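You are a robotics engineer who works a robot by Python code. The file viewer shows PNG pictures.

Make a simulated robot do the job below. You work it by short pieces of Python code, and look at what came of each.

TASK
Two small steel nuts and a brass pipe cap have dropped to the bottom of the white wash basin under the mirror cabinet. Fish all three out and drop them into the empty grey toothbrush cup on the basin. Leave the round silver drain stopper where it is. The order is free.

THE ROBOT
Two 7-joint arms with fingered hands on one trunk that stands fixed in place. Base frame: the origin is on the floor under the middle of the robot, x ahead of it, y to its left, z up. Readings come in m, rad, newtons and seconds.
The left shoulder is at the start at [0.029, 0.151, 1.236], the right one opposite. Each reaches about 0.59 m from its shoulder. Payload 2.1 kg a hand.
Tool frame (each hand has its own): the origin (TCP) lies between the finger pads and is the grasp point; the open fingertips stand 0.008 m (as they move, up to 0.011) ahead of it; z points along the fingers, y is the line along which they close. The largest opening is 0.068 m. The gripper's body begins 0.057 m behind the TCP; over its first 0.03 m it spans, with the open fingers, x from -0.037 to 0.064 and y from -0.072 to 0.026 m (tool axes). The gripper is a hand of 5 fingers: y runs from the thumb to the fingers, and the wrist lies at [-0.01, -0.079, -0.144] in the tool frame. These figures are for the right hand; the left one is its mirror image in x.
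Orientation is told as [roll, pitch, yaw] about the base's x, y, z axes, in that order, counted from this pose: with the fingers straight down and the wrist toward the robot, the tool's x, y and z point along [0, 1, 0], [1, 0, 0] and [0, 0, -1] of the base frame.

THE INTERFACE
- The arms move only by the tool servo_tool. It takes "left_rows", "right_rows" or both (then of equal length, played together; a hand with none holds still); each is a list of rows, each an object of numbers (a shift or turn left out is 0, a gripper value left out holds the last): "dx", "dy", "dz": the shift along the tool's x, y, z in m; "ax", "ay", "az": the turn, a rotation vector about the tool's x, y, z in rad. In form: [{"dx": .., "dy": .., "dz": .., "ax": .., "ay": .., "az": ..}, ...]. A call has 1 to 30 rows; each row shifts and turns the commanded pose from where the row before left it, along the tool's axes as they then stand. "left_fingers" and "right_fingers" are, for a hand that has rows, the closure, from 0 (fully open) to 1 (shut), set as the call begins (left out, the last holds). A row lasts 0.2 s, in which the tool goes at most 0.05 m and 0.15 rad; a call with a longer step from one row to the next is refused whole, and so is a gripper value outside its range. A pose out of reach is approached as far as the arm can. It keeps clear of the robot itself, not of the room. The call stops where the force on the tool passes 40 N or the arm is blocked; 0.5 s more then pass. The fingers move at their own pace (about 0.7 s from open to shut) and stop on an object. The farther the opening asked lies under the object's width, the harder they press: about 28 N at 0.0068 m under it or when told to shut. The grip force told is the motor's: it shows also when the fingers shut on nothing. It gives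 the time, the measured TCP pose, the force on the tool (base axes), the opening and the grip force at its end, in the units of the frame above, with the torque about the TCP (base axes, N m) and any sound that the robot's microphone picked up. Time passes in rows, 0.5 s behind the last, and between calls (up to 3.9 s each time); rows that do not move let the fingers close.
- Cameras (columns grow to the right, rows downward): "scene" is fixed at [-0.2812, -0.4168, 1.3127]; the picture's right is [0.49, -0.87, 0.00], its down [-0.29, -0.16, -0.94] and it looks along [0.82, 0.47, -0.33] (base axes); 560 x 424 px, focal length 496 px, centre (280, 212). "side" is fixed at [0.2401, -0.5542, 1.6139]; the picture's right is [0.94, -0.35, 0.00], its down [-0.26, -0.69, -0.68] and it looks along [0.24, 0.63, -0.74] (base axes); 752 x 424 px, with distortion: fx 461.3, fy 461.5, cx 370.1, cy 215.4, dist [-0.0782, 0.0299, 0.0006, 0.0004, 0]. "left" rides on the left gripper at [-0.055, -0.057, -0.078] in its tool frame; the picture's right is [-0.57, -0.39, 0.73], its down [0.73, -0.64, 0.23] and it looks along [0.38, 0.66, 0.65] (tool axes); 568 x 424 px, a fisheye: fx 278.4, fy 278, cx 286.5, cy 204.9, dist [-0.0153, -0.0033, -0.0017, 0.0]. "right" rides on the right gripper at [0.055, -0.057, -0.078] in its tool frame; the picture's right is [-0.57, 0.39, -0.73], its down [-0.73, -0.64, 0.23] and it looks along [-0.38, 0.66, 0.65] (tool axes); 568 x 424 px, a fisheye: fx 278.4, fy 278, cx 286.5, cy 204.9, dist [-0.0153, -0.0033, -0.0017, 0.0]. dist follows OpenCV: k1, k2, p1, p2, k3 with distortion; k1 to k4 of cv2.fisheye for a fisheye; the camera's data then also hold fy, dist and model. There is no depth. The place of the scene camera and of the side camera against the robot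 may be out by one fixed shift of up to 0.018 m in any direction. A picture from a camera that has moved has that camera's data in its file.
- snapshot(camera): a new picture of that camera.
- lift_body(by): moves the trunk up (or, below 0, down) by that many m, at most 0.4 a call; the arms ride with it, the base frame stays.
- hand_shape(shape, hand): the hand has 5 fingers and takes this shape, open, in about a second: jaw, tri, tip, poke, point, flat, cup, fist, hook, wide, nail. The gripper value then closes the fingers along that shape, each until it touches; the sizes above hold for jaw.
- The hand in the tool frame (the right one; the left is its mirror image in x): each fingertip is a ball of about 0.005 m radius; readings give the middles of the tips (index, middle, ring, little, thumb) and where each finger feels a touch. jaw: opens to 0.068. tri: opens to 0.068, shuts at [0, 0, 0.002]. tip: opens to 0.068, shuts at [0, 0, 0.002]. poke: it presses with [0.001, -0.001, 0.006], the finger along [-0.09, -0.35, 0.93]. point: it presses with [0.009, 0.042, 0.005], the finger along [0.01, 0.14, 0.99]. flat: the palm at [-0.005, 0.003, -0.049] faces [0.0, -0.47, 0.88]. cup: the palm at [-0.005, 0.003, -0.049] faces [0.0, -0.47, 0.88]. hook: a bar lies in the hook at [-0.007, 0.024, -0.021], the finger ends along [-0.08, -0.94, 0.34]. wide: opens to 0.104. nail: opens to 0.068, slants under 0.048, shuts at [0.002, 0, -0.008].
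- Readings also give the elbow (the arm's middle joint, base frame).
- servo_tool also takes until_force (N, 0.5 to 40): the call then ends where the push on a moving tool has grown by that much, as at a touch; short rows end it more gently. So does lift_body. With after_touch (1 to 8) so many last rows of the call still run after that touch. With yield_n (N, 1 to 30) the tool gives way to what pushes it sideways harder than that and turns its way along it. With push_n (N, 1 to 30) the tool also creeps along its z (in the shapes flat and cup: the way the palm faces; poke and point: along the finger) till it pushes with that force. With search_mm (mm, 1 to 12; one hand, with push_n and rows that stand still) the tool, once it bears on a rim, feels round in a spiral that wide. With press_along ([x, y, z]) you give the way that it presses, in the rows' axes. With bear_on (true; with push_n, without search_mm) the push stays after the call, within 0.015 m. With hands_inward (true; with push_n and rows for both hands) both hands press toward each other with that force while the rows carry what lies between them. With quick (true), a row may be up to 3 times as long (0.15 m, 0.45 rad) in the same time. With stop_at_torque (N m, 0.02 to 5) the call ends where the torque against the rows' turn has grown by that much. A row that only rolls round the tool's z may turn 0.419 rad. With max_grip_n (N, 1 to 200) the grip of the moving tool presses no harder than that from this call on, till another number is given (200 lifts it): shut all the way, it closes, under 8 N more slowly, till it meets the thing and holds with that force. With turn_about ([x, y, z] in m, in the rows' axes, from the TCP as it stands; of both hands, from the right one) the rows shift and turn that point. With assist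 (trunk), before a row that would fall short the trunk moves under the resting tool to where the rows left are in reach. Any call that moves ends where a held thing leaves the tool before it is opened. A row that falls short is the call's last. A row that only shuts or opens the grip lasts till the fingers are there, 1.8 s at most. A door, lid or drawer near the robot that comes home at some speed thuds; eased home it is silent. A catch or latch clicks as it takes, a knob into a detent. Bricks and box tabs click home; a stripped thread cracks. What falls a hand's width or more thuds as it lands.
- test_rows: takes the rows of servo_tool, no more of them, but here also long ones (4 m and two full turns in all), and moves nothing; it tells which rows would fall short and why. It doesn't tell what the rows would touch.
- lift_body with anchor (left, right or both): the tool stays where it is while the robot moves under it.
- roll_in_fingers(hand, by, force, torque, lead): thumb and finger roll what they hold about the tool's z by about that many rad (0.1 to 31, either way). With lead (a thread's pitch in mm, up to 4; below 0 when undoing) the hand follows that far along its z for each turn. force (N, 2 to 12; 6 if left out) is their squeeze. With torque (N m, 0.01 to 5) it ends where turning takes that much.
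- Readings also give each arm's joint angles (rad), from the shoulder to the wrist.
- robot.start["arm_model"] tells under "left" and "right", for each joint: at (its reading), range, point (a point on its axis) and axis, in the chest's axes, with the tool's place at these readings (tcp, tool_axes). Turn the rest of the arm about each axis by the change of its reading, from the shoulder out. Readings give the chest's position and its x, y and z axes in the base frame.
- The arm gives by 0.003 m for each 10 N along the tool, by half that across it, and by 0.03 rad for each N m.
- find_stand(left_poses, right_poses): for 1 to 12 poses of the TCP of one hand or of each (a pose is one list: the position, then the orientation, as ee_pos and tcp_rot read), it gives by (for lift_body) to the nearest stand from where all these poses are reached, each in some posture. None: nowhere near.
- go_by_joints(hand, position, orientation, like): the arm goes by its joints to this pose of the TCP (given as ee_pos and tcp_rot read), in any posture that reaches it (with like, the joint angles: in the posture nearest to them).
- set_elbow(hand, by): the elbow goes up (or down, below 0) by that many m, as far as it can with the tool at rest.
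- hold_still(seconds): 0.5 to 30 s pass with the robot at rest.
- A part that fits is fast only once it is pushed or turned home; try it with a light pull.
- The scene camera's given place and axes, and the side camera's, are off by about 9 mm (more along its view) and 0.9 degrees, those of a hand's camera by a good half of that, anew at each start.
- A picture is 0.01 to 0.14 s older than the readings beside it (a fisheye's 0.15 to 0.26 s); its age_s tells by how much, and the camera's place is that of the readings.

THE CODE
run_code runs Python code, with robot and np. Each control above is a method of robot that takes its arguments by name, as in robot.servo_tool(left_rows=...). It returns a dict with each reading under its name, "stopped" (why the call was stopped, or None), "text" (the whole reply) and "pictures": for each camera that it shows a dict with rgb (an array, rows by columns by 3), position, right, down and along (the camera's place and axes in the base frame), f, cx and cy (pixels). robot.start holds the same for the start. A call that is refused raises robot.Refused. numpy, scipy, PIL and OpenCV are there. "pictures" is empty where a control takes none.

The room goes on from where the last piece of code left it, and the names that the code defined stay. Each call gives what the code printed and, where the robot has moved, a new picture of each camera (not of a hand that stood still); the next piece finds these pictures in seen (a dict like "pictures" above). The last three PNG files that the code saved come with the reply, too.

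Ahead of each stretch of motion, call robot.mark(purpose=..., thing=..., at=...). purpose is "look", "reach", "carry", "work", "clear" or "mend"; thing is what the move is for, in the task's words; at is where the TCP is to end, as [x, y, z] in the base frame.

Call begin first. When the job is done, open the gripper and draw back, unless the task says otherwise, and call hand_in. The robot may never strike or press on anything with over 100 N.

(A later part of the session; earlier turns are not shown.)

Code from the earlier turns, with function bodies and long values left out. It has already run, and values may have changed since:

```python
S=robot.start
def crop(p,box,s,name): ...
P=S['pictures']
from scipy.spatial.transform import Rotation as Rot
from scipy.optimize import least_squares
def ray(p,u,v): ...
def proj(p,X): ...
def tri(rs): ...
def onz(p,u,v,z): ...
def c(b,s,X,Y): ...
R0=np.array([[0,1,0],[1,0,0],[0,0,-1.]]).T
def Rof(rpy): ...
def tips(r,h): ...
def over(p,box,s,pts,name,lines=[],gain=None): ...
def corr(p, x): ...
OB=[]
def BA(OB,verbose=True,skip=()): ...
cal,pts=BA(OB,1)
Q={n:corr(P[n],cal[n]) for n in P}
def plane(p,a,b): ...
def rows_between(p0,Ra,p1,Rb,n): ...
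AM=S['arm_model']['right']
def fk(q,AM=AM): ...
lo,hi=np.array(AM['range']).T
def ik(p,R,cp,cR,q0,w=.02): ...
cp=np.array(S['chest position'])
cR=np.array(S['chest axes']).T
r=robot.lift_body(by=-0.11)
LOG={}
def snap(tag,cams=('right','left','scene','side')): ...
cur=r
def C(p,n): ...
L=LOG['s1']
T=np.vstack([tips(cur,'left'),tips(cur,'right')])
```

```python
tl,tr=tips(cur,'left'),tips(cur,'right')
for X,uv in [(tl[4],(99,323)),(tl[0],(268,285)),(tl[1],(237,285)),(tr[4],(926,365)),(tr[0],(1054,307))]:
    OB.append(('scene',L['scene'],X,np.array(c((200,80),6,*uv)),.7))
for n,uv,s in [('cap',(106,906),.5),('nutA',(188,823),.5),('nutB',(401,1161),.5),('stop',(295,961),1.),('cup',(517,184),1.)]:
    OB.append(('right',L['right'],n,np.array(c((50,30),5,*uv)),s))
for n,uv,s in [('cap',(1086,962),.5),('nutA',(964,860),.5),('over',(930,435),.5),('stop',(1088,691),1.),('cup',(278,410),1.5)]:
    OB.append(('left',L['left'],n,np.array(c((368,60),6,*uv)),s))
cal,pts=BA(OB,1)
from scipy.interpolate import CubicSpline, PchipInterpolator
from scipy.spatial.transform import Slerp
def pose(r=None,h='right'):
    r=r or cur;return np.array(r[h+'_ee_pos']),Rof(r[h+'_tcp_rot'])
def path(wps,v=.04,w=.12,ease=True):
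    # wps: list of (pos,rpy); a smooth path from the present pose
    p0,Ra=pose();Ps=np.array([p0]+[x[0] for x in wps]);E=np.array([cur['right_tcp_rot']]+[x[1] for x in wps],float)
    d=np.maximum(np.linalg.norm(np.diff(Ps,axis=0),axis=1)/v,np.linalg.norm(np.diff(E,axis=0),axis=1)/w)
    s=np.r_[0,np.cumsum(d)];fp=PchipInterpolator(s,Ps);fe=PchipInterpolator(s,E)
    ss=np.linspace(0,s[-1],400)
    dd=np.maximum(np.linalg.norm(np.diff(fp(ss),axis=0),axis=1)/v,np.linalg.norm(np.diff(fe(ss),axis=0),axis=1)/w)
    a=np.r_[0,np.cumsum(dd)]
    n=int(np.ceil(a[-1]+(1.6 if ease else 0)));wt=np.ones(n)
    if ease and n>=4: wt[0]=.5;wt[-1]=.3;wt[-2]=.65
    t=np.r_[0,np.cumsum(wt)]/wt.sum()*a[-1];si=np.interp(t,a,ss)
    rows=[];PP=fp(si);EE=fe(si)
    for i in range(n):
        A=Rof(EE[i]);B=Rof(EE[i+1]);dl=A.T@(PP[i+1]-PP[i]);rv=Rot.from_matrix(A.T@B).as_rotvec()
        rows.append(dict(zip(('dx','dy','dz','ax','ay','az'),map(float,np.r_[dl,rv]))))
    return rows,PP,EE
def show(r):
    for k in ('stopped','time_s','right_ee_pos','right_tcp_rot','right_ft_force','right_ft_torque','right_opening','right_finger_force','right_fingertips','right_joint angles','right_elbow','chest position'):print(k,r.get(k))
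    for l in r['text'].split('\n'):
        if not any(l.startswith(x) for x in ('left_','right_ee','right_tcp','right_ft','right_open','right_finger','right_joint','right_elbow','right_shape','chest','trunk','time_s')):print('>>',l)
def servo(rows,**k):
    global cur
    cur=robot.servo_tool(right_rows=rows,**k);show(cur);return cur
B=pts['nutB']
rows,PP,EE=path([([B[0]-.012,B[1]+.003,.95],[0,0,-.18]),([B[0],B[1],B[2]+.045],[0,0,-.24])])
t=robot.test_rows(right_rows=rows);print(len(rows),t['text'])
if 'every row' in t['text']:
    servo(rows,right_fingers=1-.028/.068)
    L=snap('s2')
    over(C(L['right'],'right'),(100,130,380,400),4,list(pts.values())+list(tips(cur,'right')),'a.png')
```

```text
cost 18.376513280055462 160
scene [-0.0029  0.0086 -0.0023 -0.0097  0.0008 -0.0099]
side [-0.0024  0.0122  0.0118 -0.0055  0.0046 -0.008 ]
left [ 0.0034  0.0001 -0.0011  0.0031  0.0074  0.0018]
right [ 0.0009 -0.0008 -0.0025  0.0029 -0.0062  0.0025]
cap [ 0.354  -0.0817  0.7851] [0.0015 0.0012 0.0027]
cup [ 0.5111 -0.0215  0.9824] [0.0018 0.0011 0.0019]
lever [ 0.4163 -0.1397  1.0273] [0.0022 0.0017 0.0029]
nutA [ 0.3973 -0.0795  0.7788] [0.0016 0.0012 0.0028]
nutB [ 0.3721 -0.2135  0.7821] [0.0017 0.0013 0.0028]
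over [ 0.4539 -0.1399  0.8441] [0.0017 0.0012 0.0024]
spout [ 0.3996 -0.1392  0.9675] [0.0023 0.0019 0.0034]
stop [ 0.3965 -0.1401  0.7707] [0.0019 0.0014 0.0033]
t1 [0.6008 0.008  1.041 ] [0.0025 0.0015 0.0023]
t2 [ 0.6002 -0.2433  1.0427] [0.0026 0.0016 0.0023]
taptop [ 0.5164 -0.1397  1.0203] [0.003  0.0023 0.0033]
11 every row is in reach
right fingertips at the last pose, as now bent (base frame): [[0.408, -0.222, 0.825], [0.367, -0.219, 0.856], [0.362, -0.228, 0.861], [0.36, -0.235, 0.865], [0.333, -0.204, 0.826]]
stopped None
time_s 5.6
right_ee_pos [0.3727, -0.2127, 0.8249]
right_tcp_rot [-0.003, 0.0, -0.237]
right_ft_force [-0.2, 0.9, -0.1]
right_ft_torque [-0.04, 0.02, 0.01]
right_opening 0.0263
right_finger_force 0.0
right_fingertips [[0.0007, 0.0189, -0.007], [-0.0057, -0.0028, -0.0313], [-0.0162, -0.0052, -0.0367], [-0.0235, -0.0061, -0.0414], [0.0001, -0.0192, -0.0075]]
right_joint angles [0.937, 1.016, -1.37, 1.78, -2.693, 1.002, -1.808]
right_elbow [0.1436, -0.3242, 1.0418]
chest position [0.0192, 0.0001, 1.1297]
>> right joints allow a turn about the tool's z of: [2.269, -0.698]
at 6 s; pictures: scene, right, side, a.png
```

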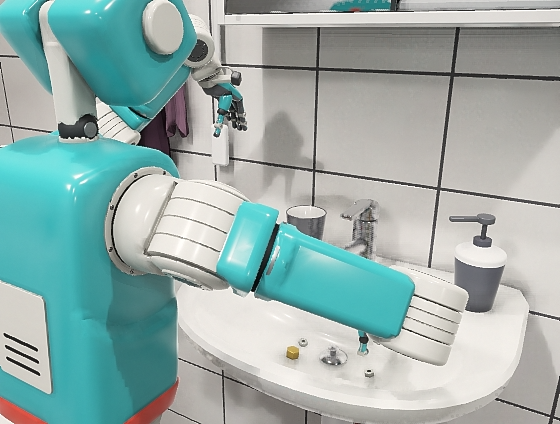

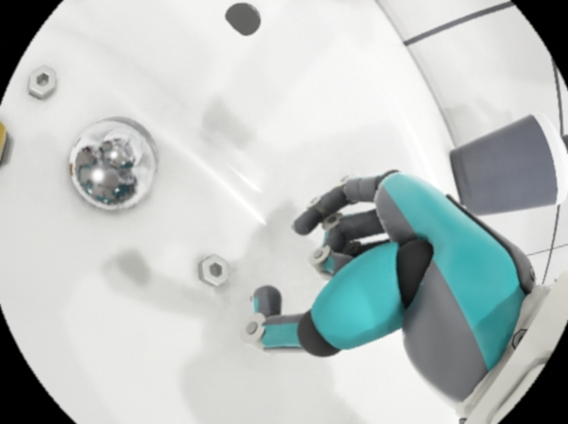

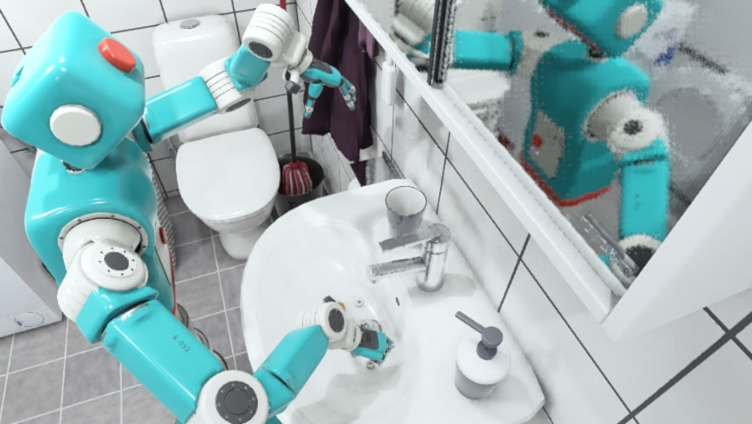

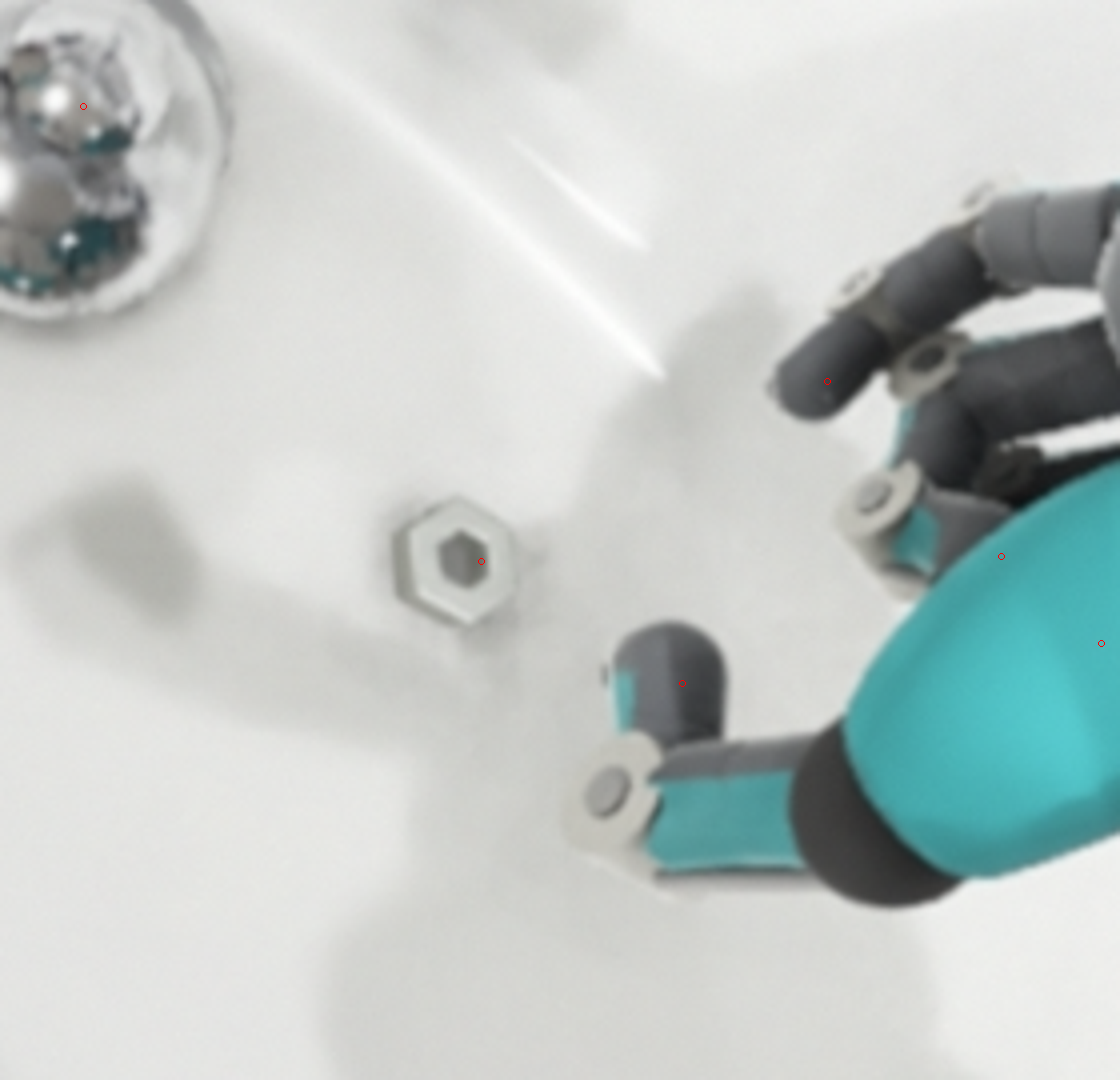

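```python
over(C(L['right'],'right'),(185,242,243,300),16,[],'a.png',gain=(80,240))
over(C(L['right'],'right'),(12,53,70,111),16,[],'b.png',gain=(80,250))
over(C(L['scene'],'scene'),(340,325,390,385),16,list(tips(cur,'right'))+[pts['nutB']],'c.png')
```

```text
at 6 s; pictures: a.png, b.png, c.png
```

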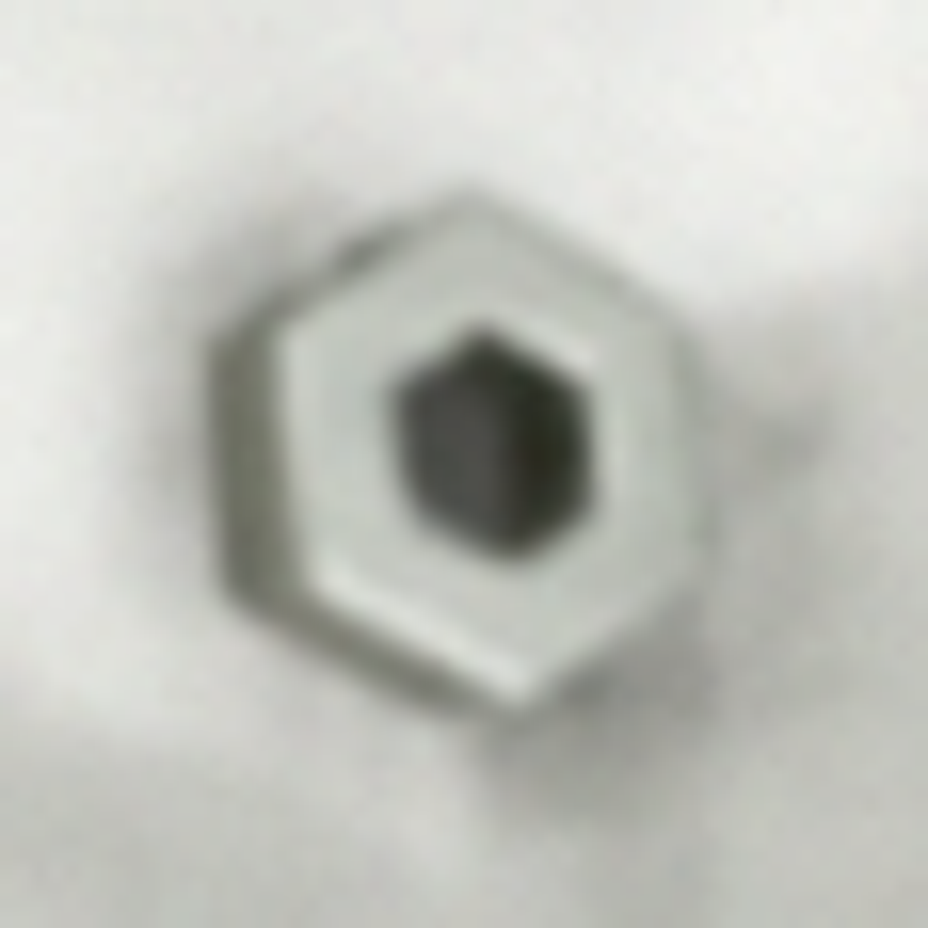

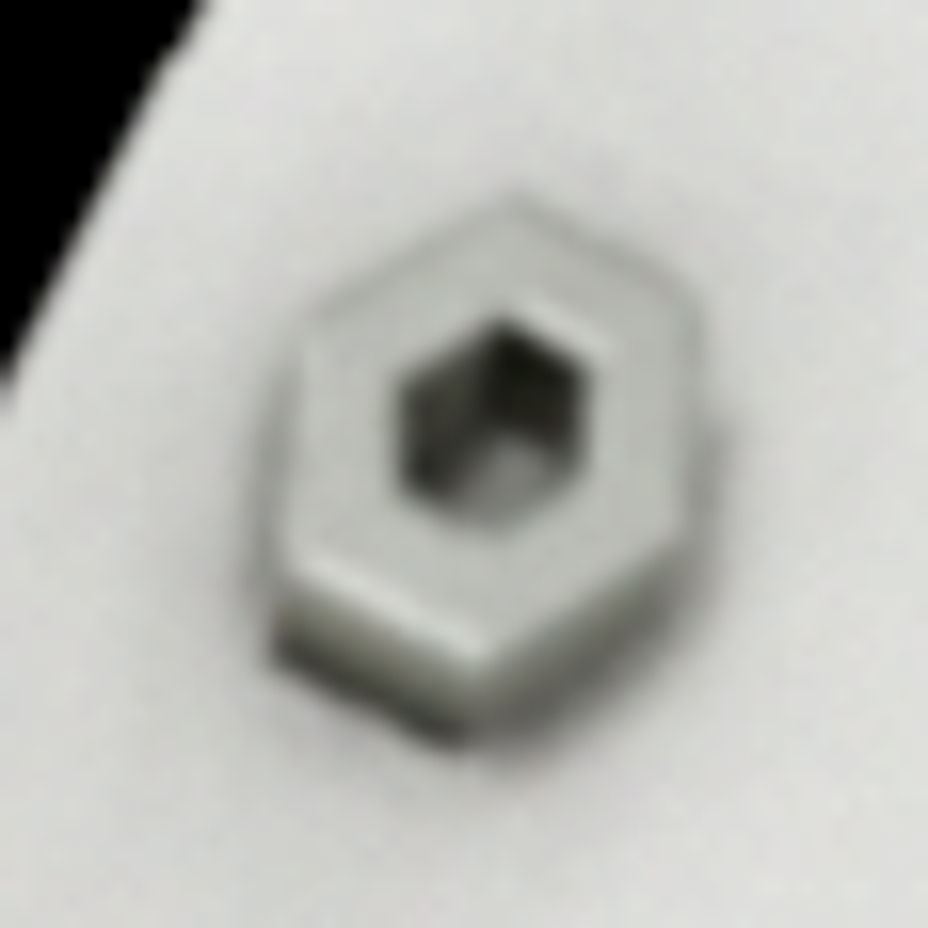

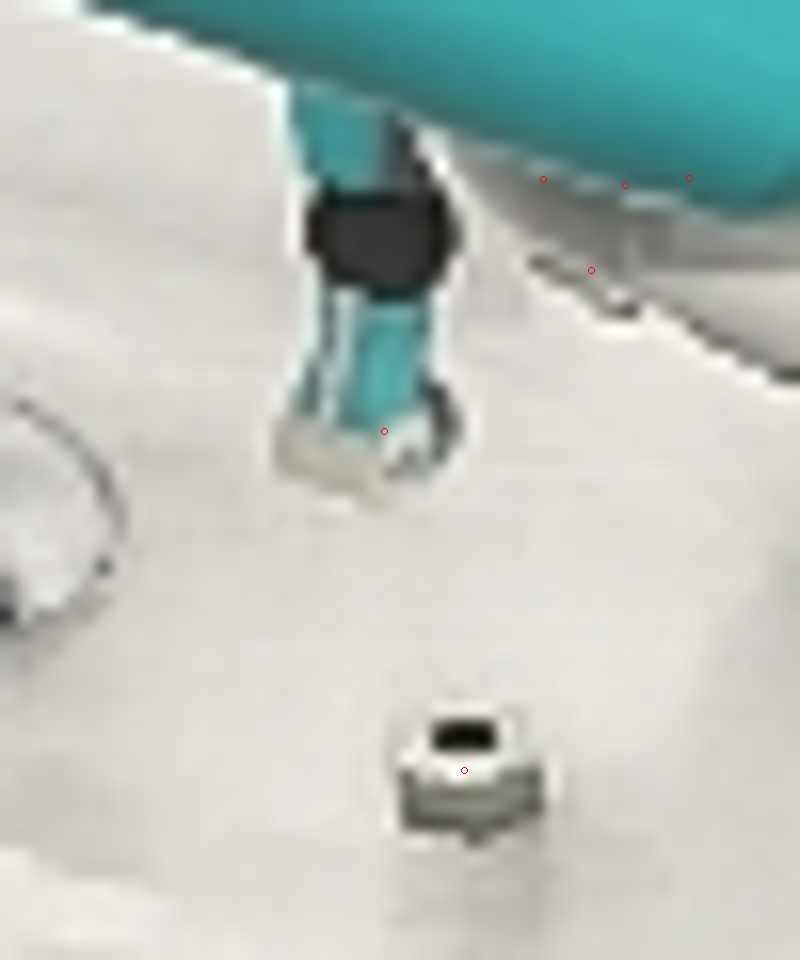

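```python
tr=tips(cur,'right')
OB+= [('right',L['right'],'Bt',np.array(c((185,242),16,495,445)),.7),
 ('scene',L['scene'],'Bt',np.array(c((340,325),16,465,736)),.3),
 ('side',P['side'],'Bt',np.array(c((310,270),8,483,745)),.4),
 ('right',LOG['s1']['right'],'Bt',np.array(c((50,30),5,402,1158)),.5),
 ('right',L['right'],'At',np.array(c((12,53),16,492,425)),.7),
 ('scene',P['scene'],'At',np.array(c((260,300),8,347,329)),.3),
 ('side',P['side'],'At',np.array(c((310,270),8,393,256)),.4),
 ('left',LOG['s1']['left'],'At',np.array(c((368,60),6,967,853)),.5),
 ('right',L['right'],'over',np.array((243.,19.)),1.),
 ('right',L['right'],tr[0],np.array(c((100,130),4,812,384)),1.5),
 ('right',L['right'],tr[4],np.array(c((100,130),4,669,676)),1.5)]
cal,pts=BA(OB,1)
def hexv(cen,rv,R,z=0):
    a=np.arange(6)*np.pi/3+rv[2]
    return cen+Rot.from_rotvec([rv[0],rv[1],0]).apply(np.c_[R*np.cos(a),R*np.sin(a),z+0*a])
def fithex(p,cen,top,bot,R0_=.009,h0=.008):
    best=None
    for yaw in np.arange(0,6.28,.5):
      for sg in(1,-1):
        def f(x):
            V=hexv(cen+x[5:8],x[:3],x[3])[::sg];Vb=hexv(cen+x[5:8],x[:3],x[3],-x[4])[::sg]
            r=[(proj(p,V[i])-uv) for i,uv in top.items()]+[(proj(p,Vb[i])-uv) for i,uv in bot.items()]
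            return np.r_[np.ravel(r)/.4,x[5:8]/.0005,(x[4]-h0)/.001]
        so=least_squares(f,[0,0,yaw,R0_,h0,0,0,0],x_scale=[1,1,1,.01,.01,.01,.01,.01])
        if abs(so.x[0])+abs(so.x[1])<1.2 and so.x[3]>0 and(best is None or so.cost<best.cost):best=so
    x=best.x;n=Rot.from_rotvec([x[0],x[1],0]).apply([0,0,1])
    print('cost',round(best.cost,1),'normal',n,'flat dir deg',(np.degrees(x[2])+60)%60-30,'AF',x[3]*1.732,'h',x[4],'top',cen+x[5:8])
    return cen+x[5:8],n,x
pr=C(L['right'],'right')
cB=lambda *a:np.array(c((185,242),16,*a));cA=lambda *a:np.array(c((12,53),16,*a))
fB=fithex(pr,pts['Bt'],{0:cB(472,188),1:cB(688,322),2:cB(712,570),3:cB(520,712),4:cB(303,585),5:cB(272,328)},{5:cB(207,352),4:cB(228,600)})
fA=fithex(pr,pts['At'],{0:cA(515,192),1:cA(703,295),2:cA(685,535),3:cA(478,672),4:cA(280,565),5:cA(300,322)},{4:cA(268,658),3:cA(465,757)})
for k in range(2):print(pr['position'],proj(pr,tr[[0,4][k]]))
```

```text
cost 26.44361460876157 182
scene [-0.0055  0.0063 -0.0064 -0.0136  0.003  -0.0043]
side [-0.0017  0.0126  0.0099 -0.0058  0.0033 -0.0059]
left [ 0.0036  0.0002 -0.0008  0.0022  0.0065  0.0064]
right [ 0.0023 -0.0009 -0.0027  0.0018 -0.0111  0.0029]
At [ 0.3966 -0.0786  0.7789] [0.0009 0.0008 0.0014]
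Bt [ 0.3716 -0.212   0.7817] [0.0007 0.0008 0.0012]
cap [ 0.3532 -0.0802  0.7818] [0.0009 0.0008 0.0016]
cup [ 0.5115 -0.0206  0.9806] [0.0014 0.0009 0.0016]
lever [ 0.4161 -0.1392  1.0254] [0.002  0.0016 0.0028]
nutA [ 0.3967 -0.078   0.7752] [0.001  0.0008 0.0016]
nutB [ 0.3713 -0.2129  0.7784] [0.001  0.0009 0.0017]
over [ 0.4536 -0.1392  0.8408] [0.0011 0.0007 0.001 ]
spout [ 0.3992 -0.1385  0.9652] [0.0021 0.0018 0.0031]
stop [ 0.3959 -0.1391  0.7668] [0.0013 0.0011 0.0023]
t1 [0.6017 0.0087 1.0391] [0.0022 0.0014 0.0021]
t2 [ 0.6012 -0.2438  1.0401] [0.0023 0.0014 0.002 ]
taptop [ 0.5166 -0.1394  1.018 ] [0.0028 0.0022 0.0031]
cost 2.5 normal [-0.0337  0.1811  0.9829] flat dir deg -1.8068916497579721 AF 0.014579236850561957 h 0.007295526472334829 top [ 0.3713 -0.212   0.7815]
cost 1.3 normal [-0.0944 -0.1797  0.9792] flat dir deg 17.332142124640626 AF 0.01468025518433481 h 0.007161199212572254 top [ 0.3966 -0.0786  0.7789]
[ 0.3307 -0.1458  0.9051] [305.0957 225.1663]
[ 0.3307 -0.1458  0.9051] [268.1557 300.6672]
at 6 s; pictures: none, as the robot has not moved
```

```python
def grasp_pose(top,n,h,yaw,up=.004,xo=.001):
    z=-np.array(n)/np.linalg.norm(n);y=np.array([np.cos(yaw),np.sin(yaw),0]);y-=z*(y@z);y/=np.linalg.norm(y);x=np.cross(y,z)
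    R=np.c_[x,y,z];return np.array(top)+z*(h-up)-x*xo,Rot.from_matrix(R@R0.T).as_euler('xyz')
gB,eB=grasp_pose(fB[0],fB[1],.0072,np.radians(-3))
print(gB,eB)
rows,PP,EE=path([(gB+fB[1]*.012,eB),(gB,eB)],v=.014,w=.09)
t=robot.test_rows(right_rows=rows);print(len(rows),t['text'])
if 'every row' in t['text']:
    robot.mark(purpose="reach",thing="steel nut (right of the drain stopper)",at=[float(x) for x in gB])
    servo(rows,until_force=4)
    L=snap('s3',('right','scene','side'))
    V=hexv(fB[0],fB[2][:3],fB[2][3])
    over(C(L['right'],'right'),(215,195,355,355),7,list(tips(cur,'right')),'a.png',lines=[np.vstack([V,V[:1]])])
```

```text
[ 0.3713 -0.2136  0.7786] [-0.1804 -0.0425 -0.0446]
6 right hand would fall short: row 5 (row 5: joint 5 at its end (1 is at the shoulder); short by 0.005 m and 0.0 rad; another posture of the arm reaches the last pose; with assist the robot looks for a place from which the rows are in reach)
right fingertips at the last pose, as now bent (base frame): [[0.389, -0.213, 0.786], [0.365, -0.214, 0.81], [0.363, -0.223, 0.816], [0.361, -0.23, 0.822], [0.351, -0.212, 0.785]]
at 6 s; pictures: scene, side
```

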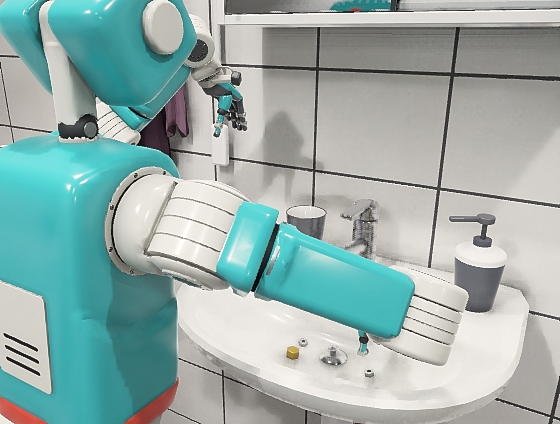

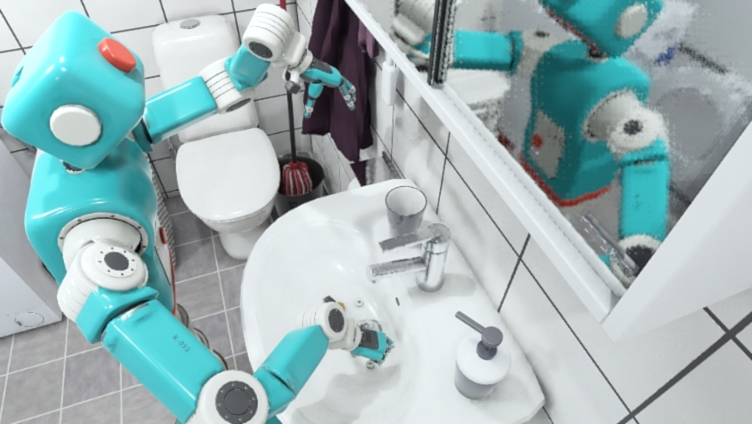

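```python
cp=np.array(cur['chest position']);cR=np.array(cur['chest axes']).T
for roll in (0,-.05,-.09,-.13):
    n=np.array([-.034,-np.sin(roll),np.cos(roll)])
    base=fB[0]-fB[1]*.0036
    g,e=grasp_pose(base,n/np.linalg.norm(n),.0036,np.radians(-3))
    rows,PP,EE=path([(g+n*.012,e),(g,e),(g-n*.006,e)],v=.014,w=.09)
    t=robot.test_rows(right_rows=rows);print(roll,len(rows),t['text'].split('\n')[0])
    print(ik(g,Rof(e),cp,cR,cur['right_joint angles'],w=0))
```

```text
0 6 every row is in reach
(array([ 0.8489,  0.9566, -1.4201,  1.5746, -2.8036,  0.6923, -1.8888]), np.float64(2.237726045655905e-16), array([ 0.1415, -0.3142,  1.0252]))
-0.05 6 every row is in reach
(array([ 0.7752,  0.932 , -1.3132,  1.586 , -2.8332,  0.7684, -1.9575]), np.float64(1.2807099015590536e-13), array([ 0.138 , -0.3109,  1.0167]))
-0.09 6 every row is in reach
(array([ 0.7873,  0.9201, -1.3312,  1.5931, -2.8622,  0.8134, -1.9496]), np.float64(2.507906330049619e-14), array([ 0.1403, -0.309 ,  1.0161]))
-0.13 6 right hand would fall short: row 5 (row 5: joint 5 at its end (1 is at the shoulder); short by 0.007 m and 0.0 rad; another posture of the arm reaches the last pose; with assist the robot looks for a place from which the rows are in reach)
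(array([ 1.0563,  0.9119, -1.7098,  1.5934, -2.8623,  0.8133, -1.7446]), np.float64(0.0007209154837303486), array([ 0.1622, -0.3075,  1.0388]))
at 6 s; pictures: scene, side
```

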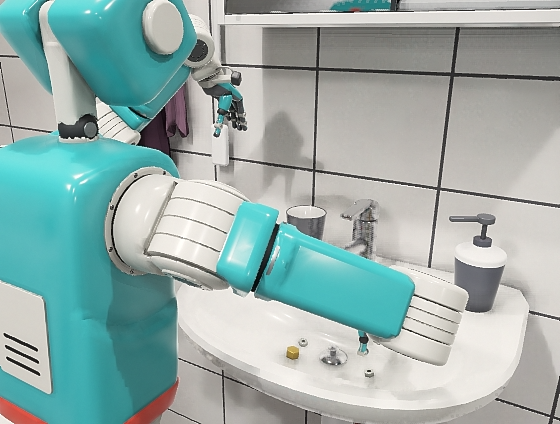

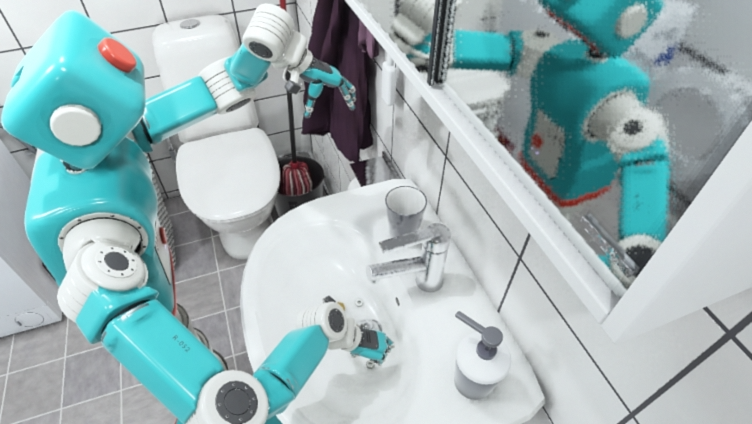

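```python
roll=-.04;n=np.array([-.03,-np.sin(roll),np.cos(roll)]);n/=np.linalg.norm(n)
gB,eB=grasp_pose(fB[0]-fB[1]*.0036,n,.0036,np.radians(-3))
print(gB,eB)
rows,PP,EE=path([(gB+n*.012,eB),(gB,eB)],v=.012,w=.09)
t=robot.test_rows(right_rows=rows);print(len(rows),t['text'])
if 'every row' in t['text']:
    robot.mark(purpose="reach",thing="steel nut (right of the drain stopper)",at=[float(x) for x in gB])
    servo(rows,until_force=4)
    L=snap('s3',('right','scene','side'))
    V=hexv(fB[0],fB[2][:3],fB[2][3])
    over(C(L['right'],'right'),(215,195,355,355),7,list(tips(cur,'right')),'a.png',lines=[np.vstack([V,V[:1]])])
```

```text
[ 0.3713 -0.2136  0.7784] [-0.0384 -0.032  -0.0511]
6 every row is in reach
right fingertips at the last pose, as now bent (base frame): [[0.389, -0.214, 0.786], [0.366, -0.219, 0.809], [0.363, -0.228, 0.814], [0.361, -0.236, 0.82], [0.351, -0.213, 0.785]]
stopped None
time_s 8.5
right_ee_pos [0.37, -0.2147, 0.7779]
right_tcp_rot [-0.036, -0.029, -0.053]
right_ft_force [0.3, -0.6, -0.2]
right_ft_torque [-0.02, 0.01, 0.04]
right_opening 0.0264
right_finger_force 0.1
right_fingertips [[0.0007, 0.0189, -0.007], [-0.0057, -0.0028, -0.0313], [-0.0162, -0.0052, -0.0367], [-0.0235, -0.0061, -0.0414], [0.0001, -0.0192, -0.0075]]
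right_joint angles [0.846, 0.955, -1.422, 1.604, -2.836, 0.75, -1.88]
right_elbow [0.1435, -0.3142, 1.0243]
chest position [0.0192, 0.0001, 1.1297]
>> right_touch: [-, -, -, -, [-0.0026, -0.0202, -0.0036]]
>> right joints allow a turn about the tool's z of: [0.0, -0.524]
at 8 s; pictures: scene, right, side, a.png
```

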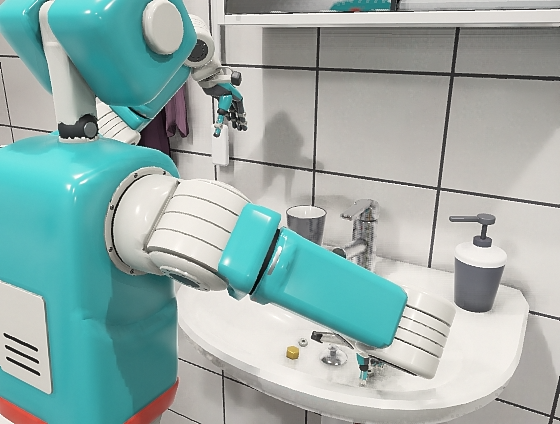

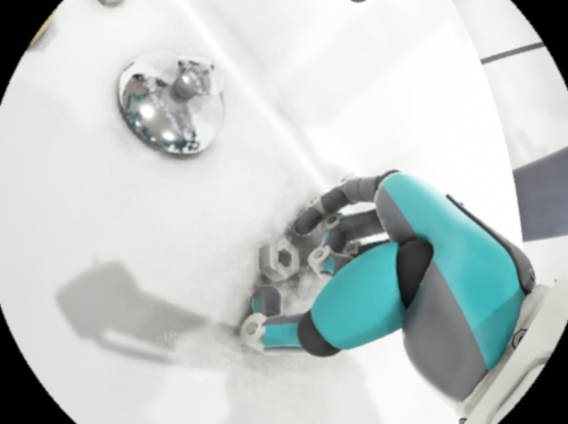

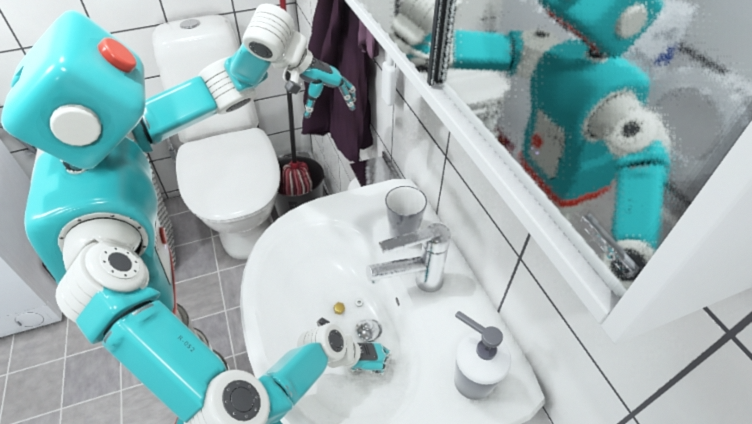

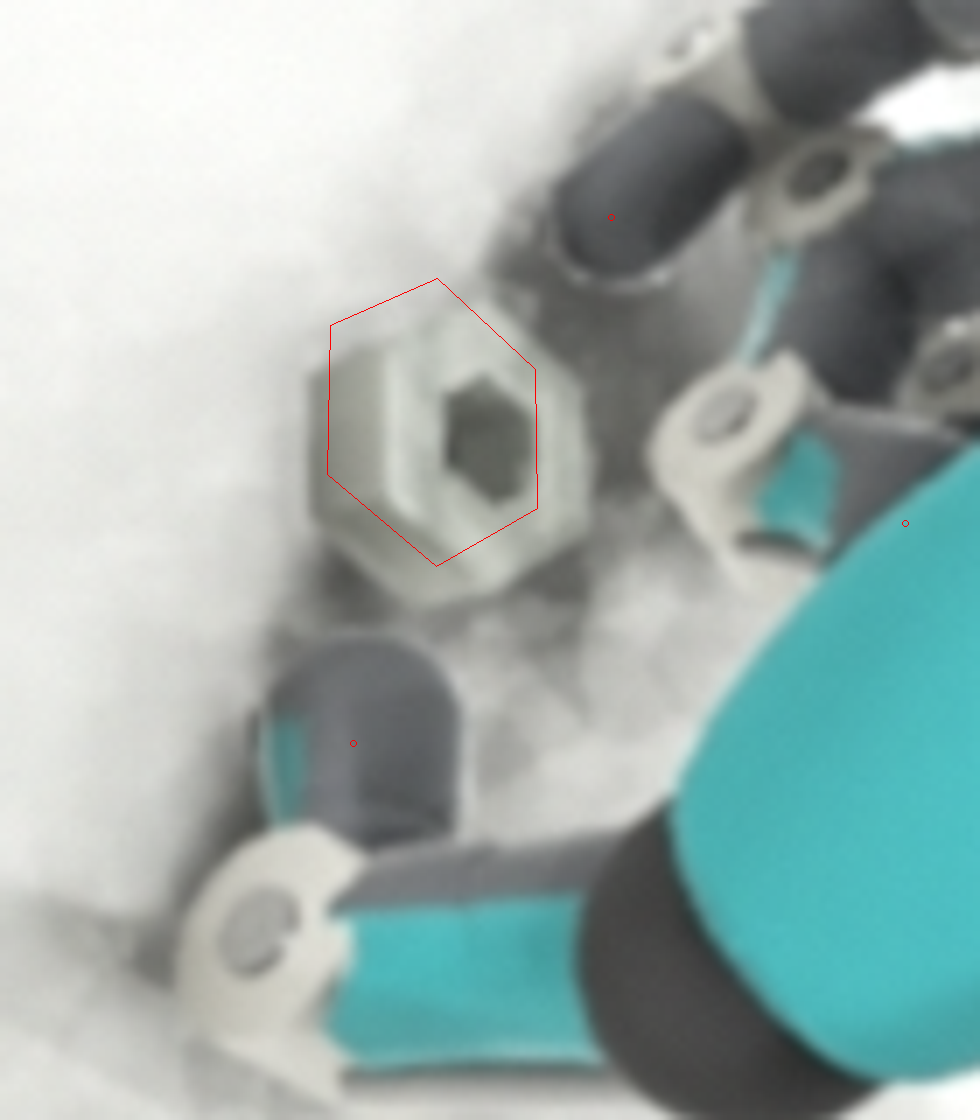

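```python
c3=lambda *a:np.array(c((215,195),7,*a))
OB.append(('right',L['right'],'Bt',c3(490,440),.7))
cal,pts=BA(OB,1)
p,R=pose()
print('tool',R.T@(pts['Bt']-p))
pr=C(L['right'],'right')
X,e=tri([ray(pr,*c3(490,440)),ray(C(LOG['s2']['right'],'right'),*cB(495,445))]);print(X,e,R.T@(X-p))
for z in (-.004,-.006,-.008,-.01):
    o,d=ray(pr,*c3(490,440));o=R.T@(o-p);d=R.T@d;print(o+d*(z-o[2])/d[2])
over(pr,(245,225,315,295),14,[pts['Bt']],'a.png',gain=(60,230))
over(C(L['scene'],'scene'),(345,350,395,400),18,list(tips(cur,'right'))+[pts['Bt']],'b.png')
```

```text
cost 46.25439796422249 184
scene [-0.0038  0.0059 -0.004  -0.0137  0.0013 -0.0059]
side [-0.0019  0.0122  0.0111 -0.0061  0.0031 -0.0051]
left [ 0.0034  0.     -0.001   0.0015  0.0083  0.0054]
right [ 0.0023 -0.0012 -0.0025  0.0008 -0.011   0.0017]
At [ 0.3959 -0.0794  0.7805] [0.0009 0.0007 0.0013]
Bt [ 0.3706 -0.2124  0.7846] [0.0006 0.0007 0.0009]
cap [ 0.3526 -0.0809  0.7836] [0.0009 0.0007 0.0015]
cup [ 0.5108 -0.0211  0.9812] [0.0014 0.0009 0.0016]
lever [ 0.4156 -0.1395  1.0262] [0.002  0.0016 0.0028]
nutA [ 0.396  -0.0787  0.777 ] [0.001  0.0007 0.0015]
nutB [ 0.3706 -0.2132  0.7806] [0.001  0.0008 0.0016]
over [ 0.453  -0.1394  0.8413] [0.0011 0.0007 0.001 ]
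spout [ 0.3987 -0.1389  0.9663] [0.0021 0.0017 0.0031]
stop [ 0.3951 -0.1395  0.7688] [0.0013 0.001  0.0022]
t1 [0.6009 0.0083 1.0395] [0.0022 0.0014 0.0021]
t2 [ 0.6001 -0.2436  1.0409] [0.0022 0.0013 0.002 ]
taptop [ 0.5159 -0.1395  1.0188] [0.0028 0.0022 0.0031]
tool [ 0.0021  0.0007 -0.0068]
[ 0.3691 -0.21    0.7874] [np.float64(0.0012430206647366024), np.float64(0.0012430206647367837)] [ 0.0043 -0.0009 -0.0097]
[-0.0011  0.0031 -0.004 ]
[ 0.0004  0.0016 -0.006 ]
[ 0.0018  0.     -0.008 ]
[ 0.0033 -0.0015 -0.01  ]
at 8 s; pictures: a.png, b.png
```

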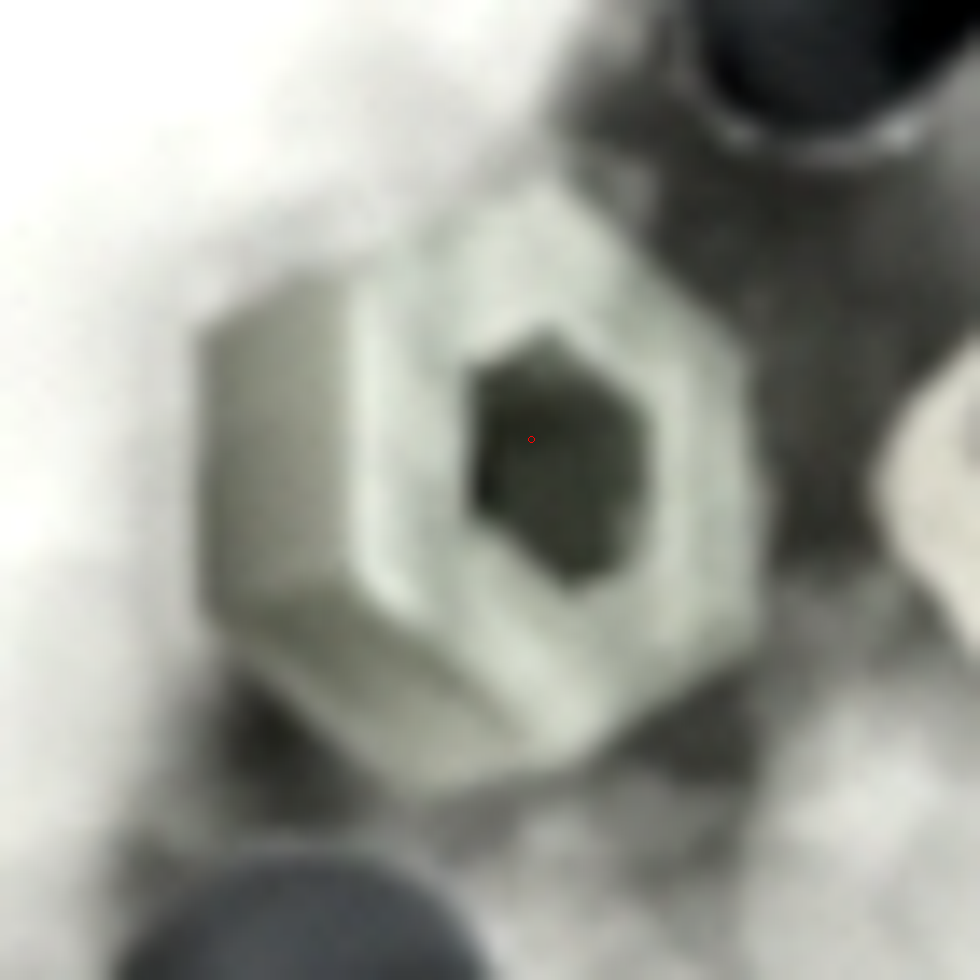

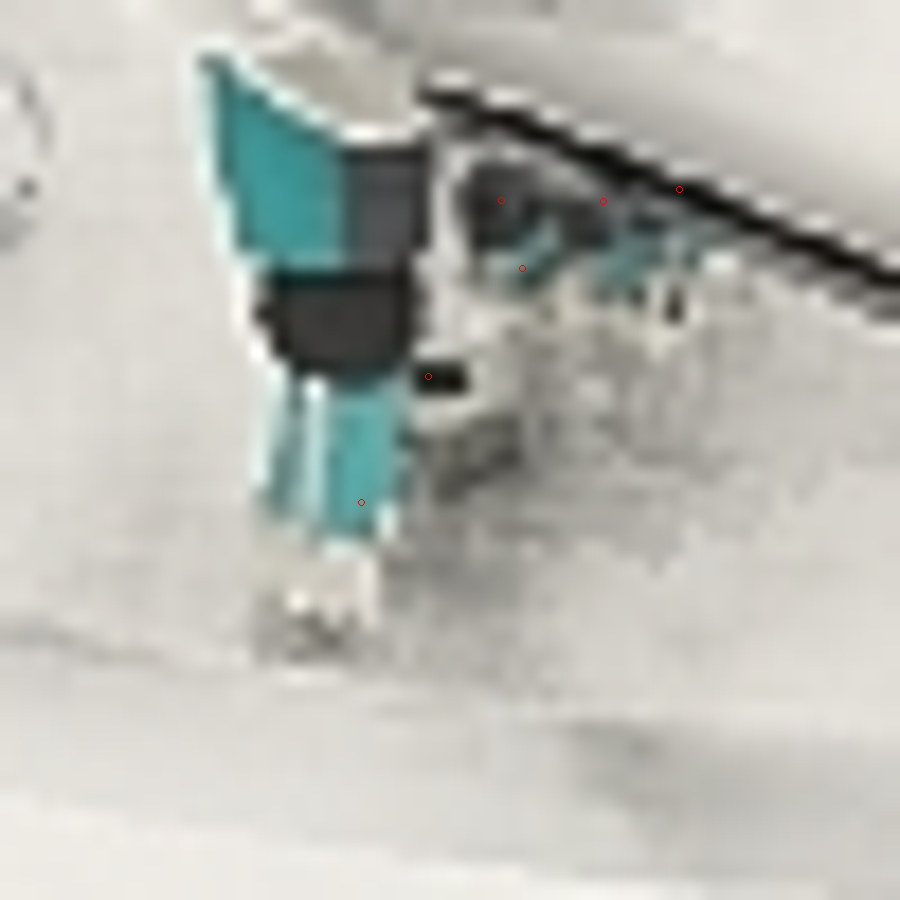

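```python
Z=dict(dx=0.,dy=0.,dz=0.,ax=0.,ay=0.,az=0.)
servo([Z]*3,push_n=3)
servo([Z]*5,push_n=3,right_fingers=1.,max_grip_n=5)
L=snap('s4',('right',))
over(C(L['right'],'right'),(215,195,355,355),7,list(tips(cur,'right')),'a.png')
```

```text
stopped None
time_s 9.4
right_ee_pos [0.3698, -0.2149, 0.7775]
right_tcp_rot [-0.037, -0.029, -0.052]
right_ft_force [1.2, 0.1, 2.4]
right_ft_torque [0.01, 0.07, 0.0]
right_opening 0.0271
right_finger_force 0.0
right_fingertips [[0.0007, 0.0189, -0.007], [-0.0057, -0.0028, -0.0313], [-0.0162, -0.0052, -0.0367], [-0.0235, -0.0061, -0.0414], [0.0005, -0.0184, -0.0094]]
right_joint angles [0.845, 0.953, -1.422, 1.602, -2.836, 0.749, -1.88]
right_elbow [0.1417, -0.314, 1.0252]
chest position [0.0191, 0.0002, 1.1297]
>> right_mean force: [0.29, 0.06, 2.45]
>> right_touch: [-, -, -, -, [-0.0023, -0.0195, -0.0038]]
>> right joints allow a turn about the tool's z of: [0.0, -0.524]
stopped stopped in row 1 (right hand): the held thing left the tool; the commanded pose is now the measured one
time_s 11.6
right_ee_pos [0.3703, -0.2143, 0.7765]
right_tcp_rot [-0.037, -0.03, -0.052]
right_ft_force [-0.7, 0.0, -0.5]
right_ft_torque [0.03, -0.01, 0.0]
right_opening 0.0036
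right_finger_force 3.5
right_fingertips [[0.003, 0.0025, -0.0078], [-0.0063, -0.0028, -0.0353], [-0.0158, -0.0038, -0.0402], [-0.0232, -0.0048, -0.0439], [0.0021, -0.0076, -0.0085]]
right_joint angles [0.84, 0.949, -1.422, 1.595, -2.843, 0.744, -1.876]
right_elbow [0.1405, -0.316, 1.0207]
chest position [0.0192, 0.0001, 1.1296]
>> right joints allow a turn about the tool's z of: [0.0, -0.524]
>> stopped in row 1 (right hand): the held thing left the tool; the commanded pose is now the measured one
at 12 s; pictures: scene, right, side, a.png
```

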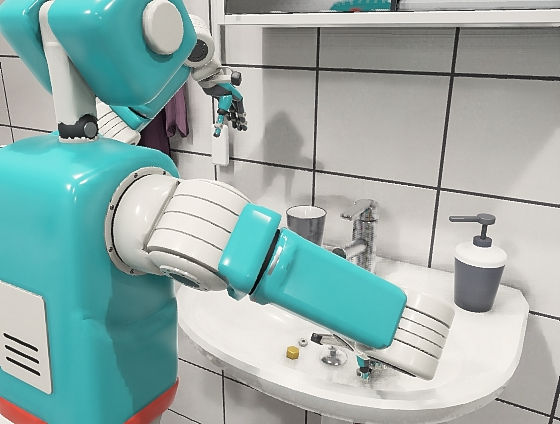

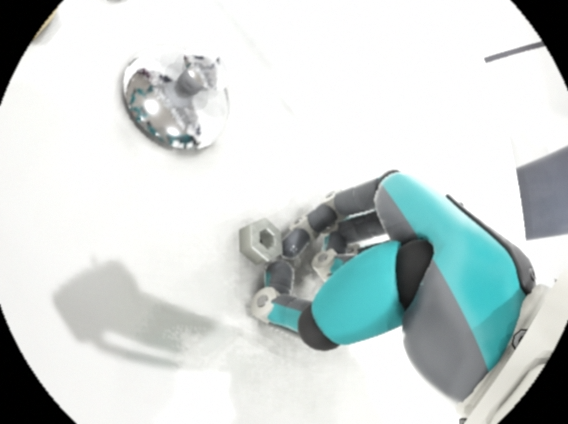

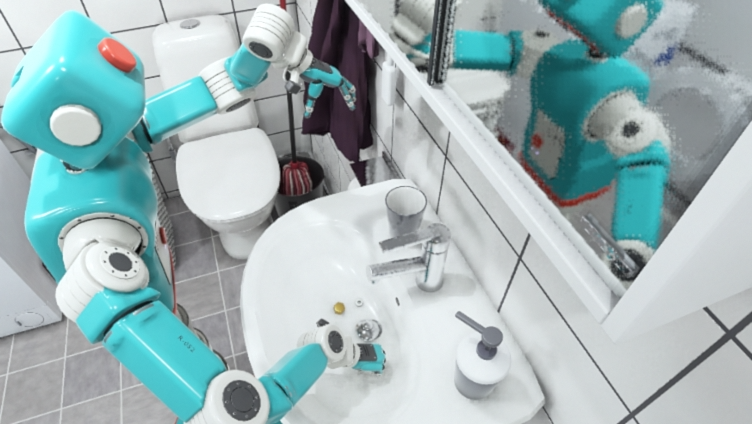

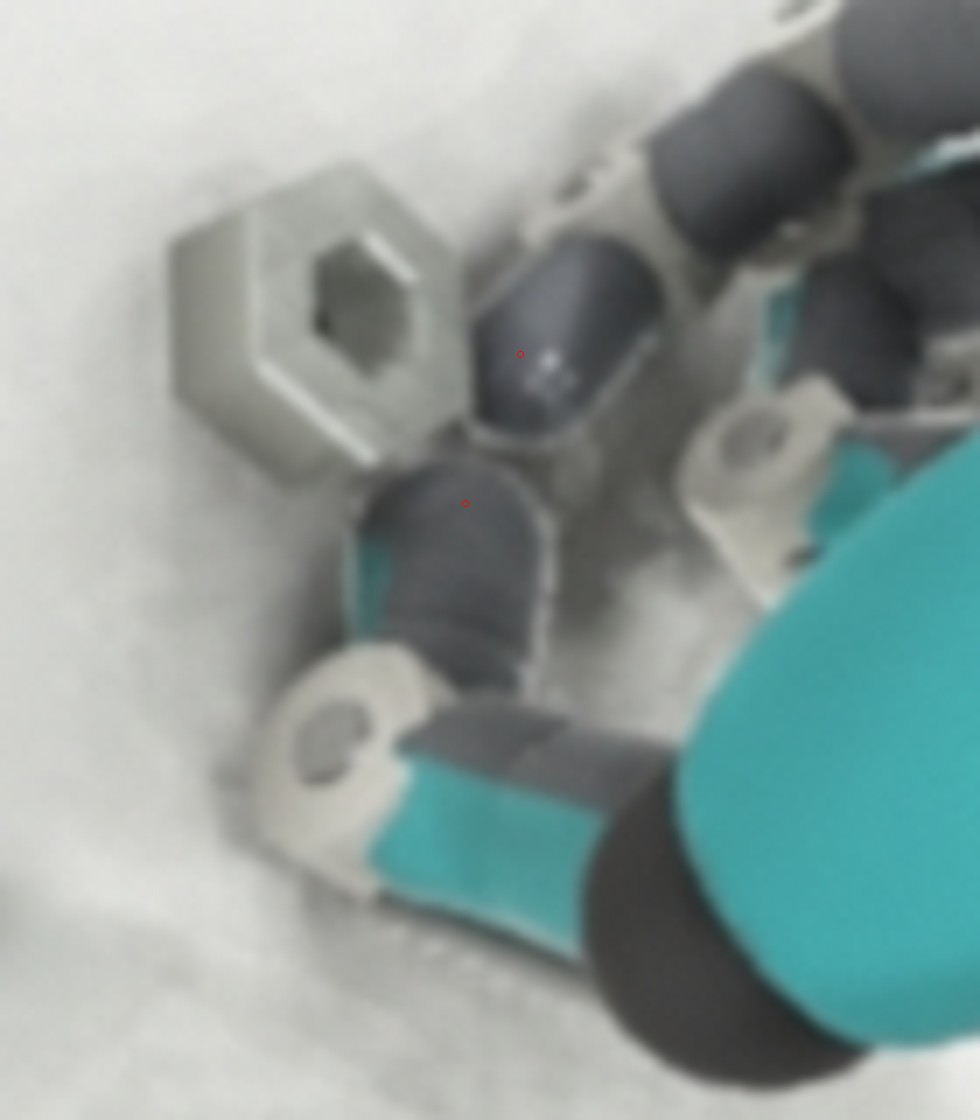

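```python
L=snap('s4')
p,R=pose();pr=C(L['right'],'right')
print('cam in tool',R.T@(pr['position']-p),R.T@(L['right']['position']-p))
def toolray(pr,uv,zs,p,R):
    o,d=ray(pr,*uv);o=R.T@(o-p);d=R.T@d
    return np.array([o+d*(z-o[2])/d[2] for z in zs])
print(toolray(pr,c3(362,305),(-.004,-.006,-.008,-.01,-.012,-.014),p,R))
def sphere(pr,X,r):
    d=X-pr['position'];d/=np.linalg.norm(d);a=np.cross(d,[0,0,1]);a/=np.linalg.norm(a);b=np.cross(d,a)
    return [X+r*(a*np.cos(t)+b*np.sin(t)) for t in np.linspace(0,6.283,40)]
T=tips(cur,'right')
over(pr,(230,205,330,325),9,list(T),'a.png',lines=[sphere(pr,T[i],.005) for i in(0,4)],gain=(30,230))
over(C(L['scene'],'scene'),(340,350,390,400),18,list(T)+[pts['Bt']],'b.png')
over(C(L['side'],'side'),(345,335,405,385),16,list(T)+[pts['Bt']],'c.png')
```

```text
cam in tool [ 0.055  -0.0585 -0.0811] [ 0.0545 -0.0585 -0.0776]
[[ 0.011  -0.0003 -0.004 ]
 [ 0.0122 -0.0018 -0.006 ]
 [ 0.0133 -0.0033 -0.008 ]
 [ 0.0144 -0.0048 -0.01  ]
 [ 0.0156 -0.0063 -0.012 ]
 [ 0.0167 -0.0078 -0.014 ]]
at 12 s; pictures: a.png, b.png, c.png
```

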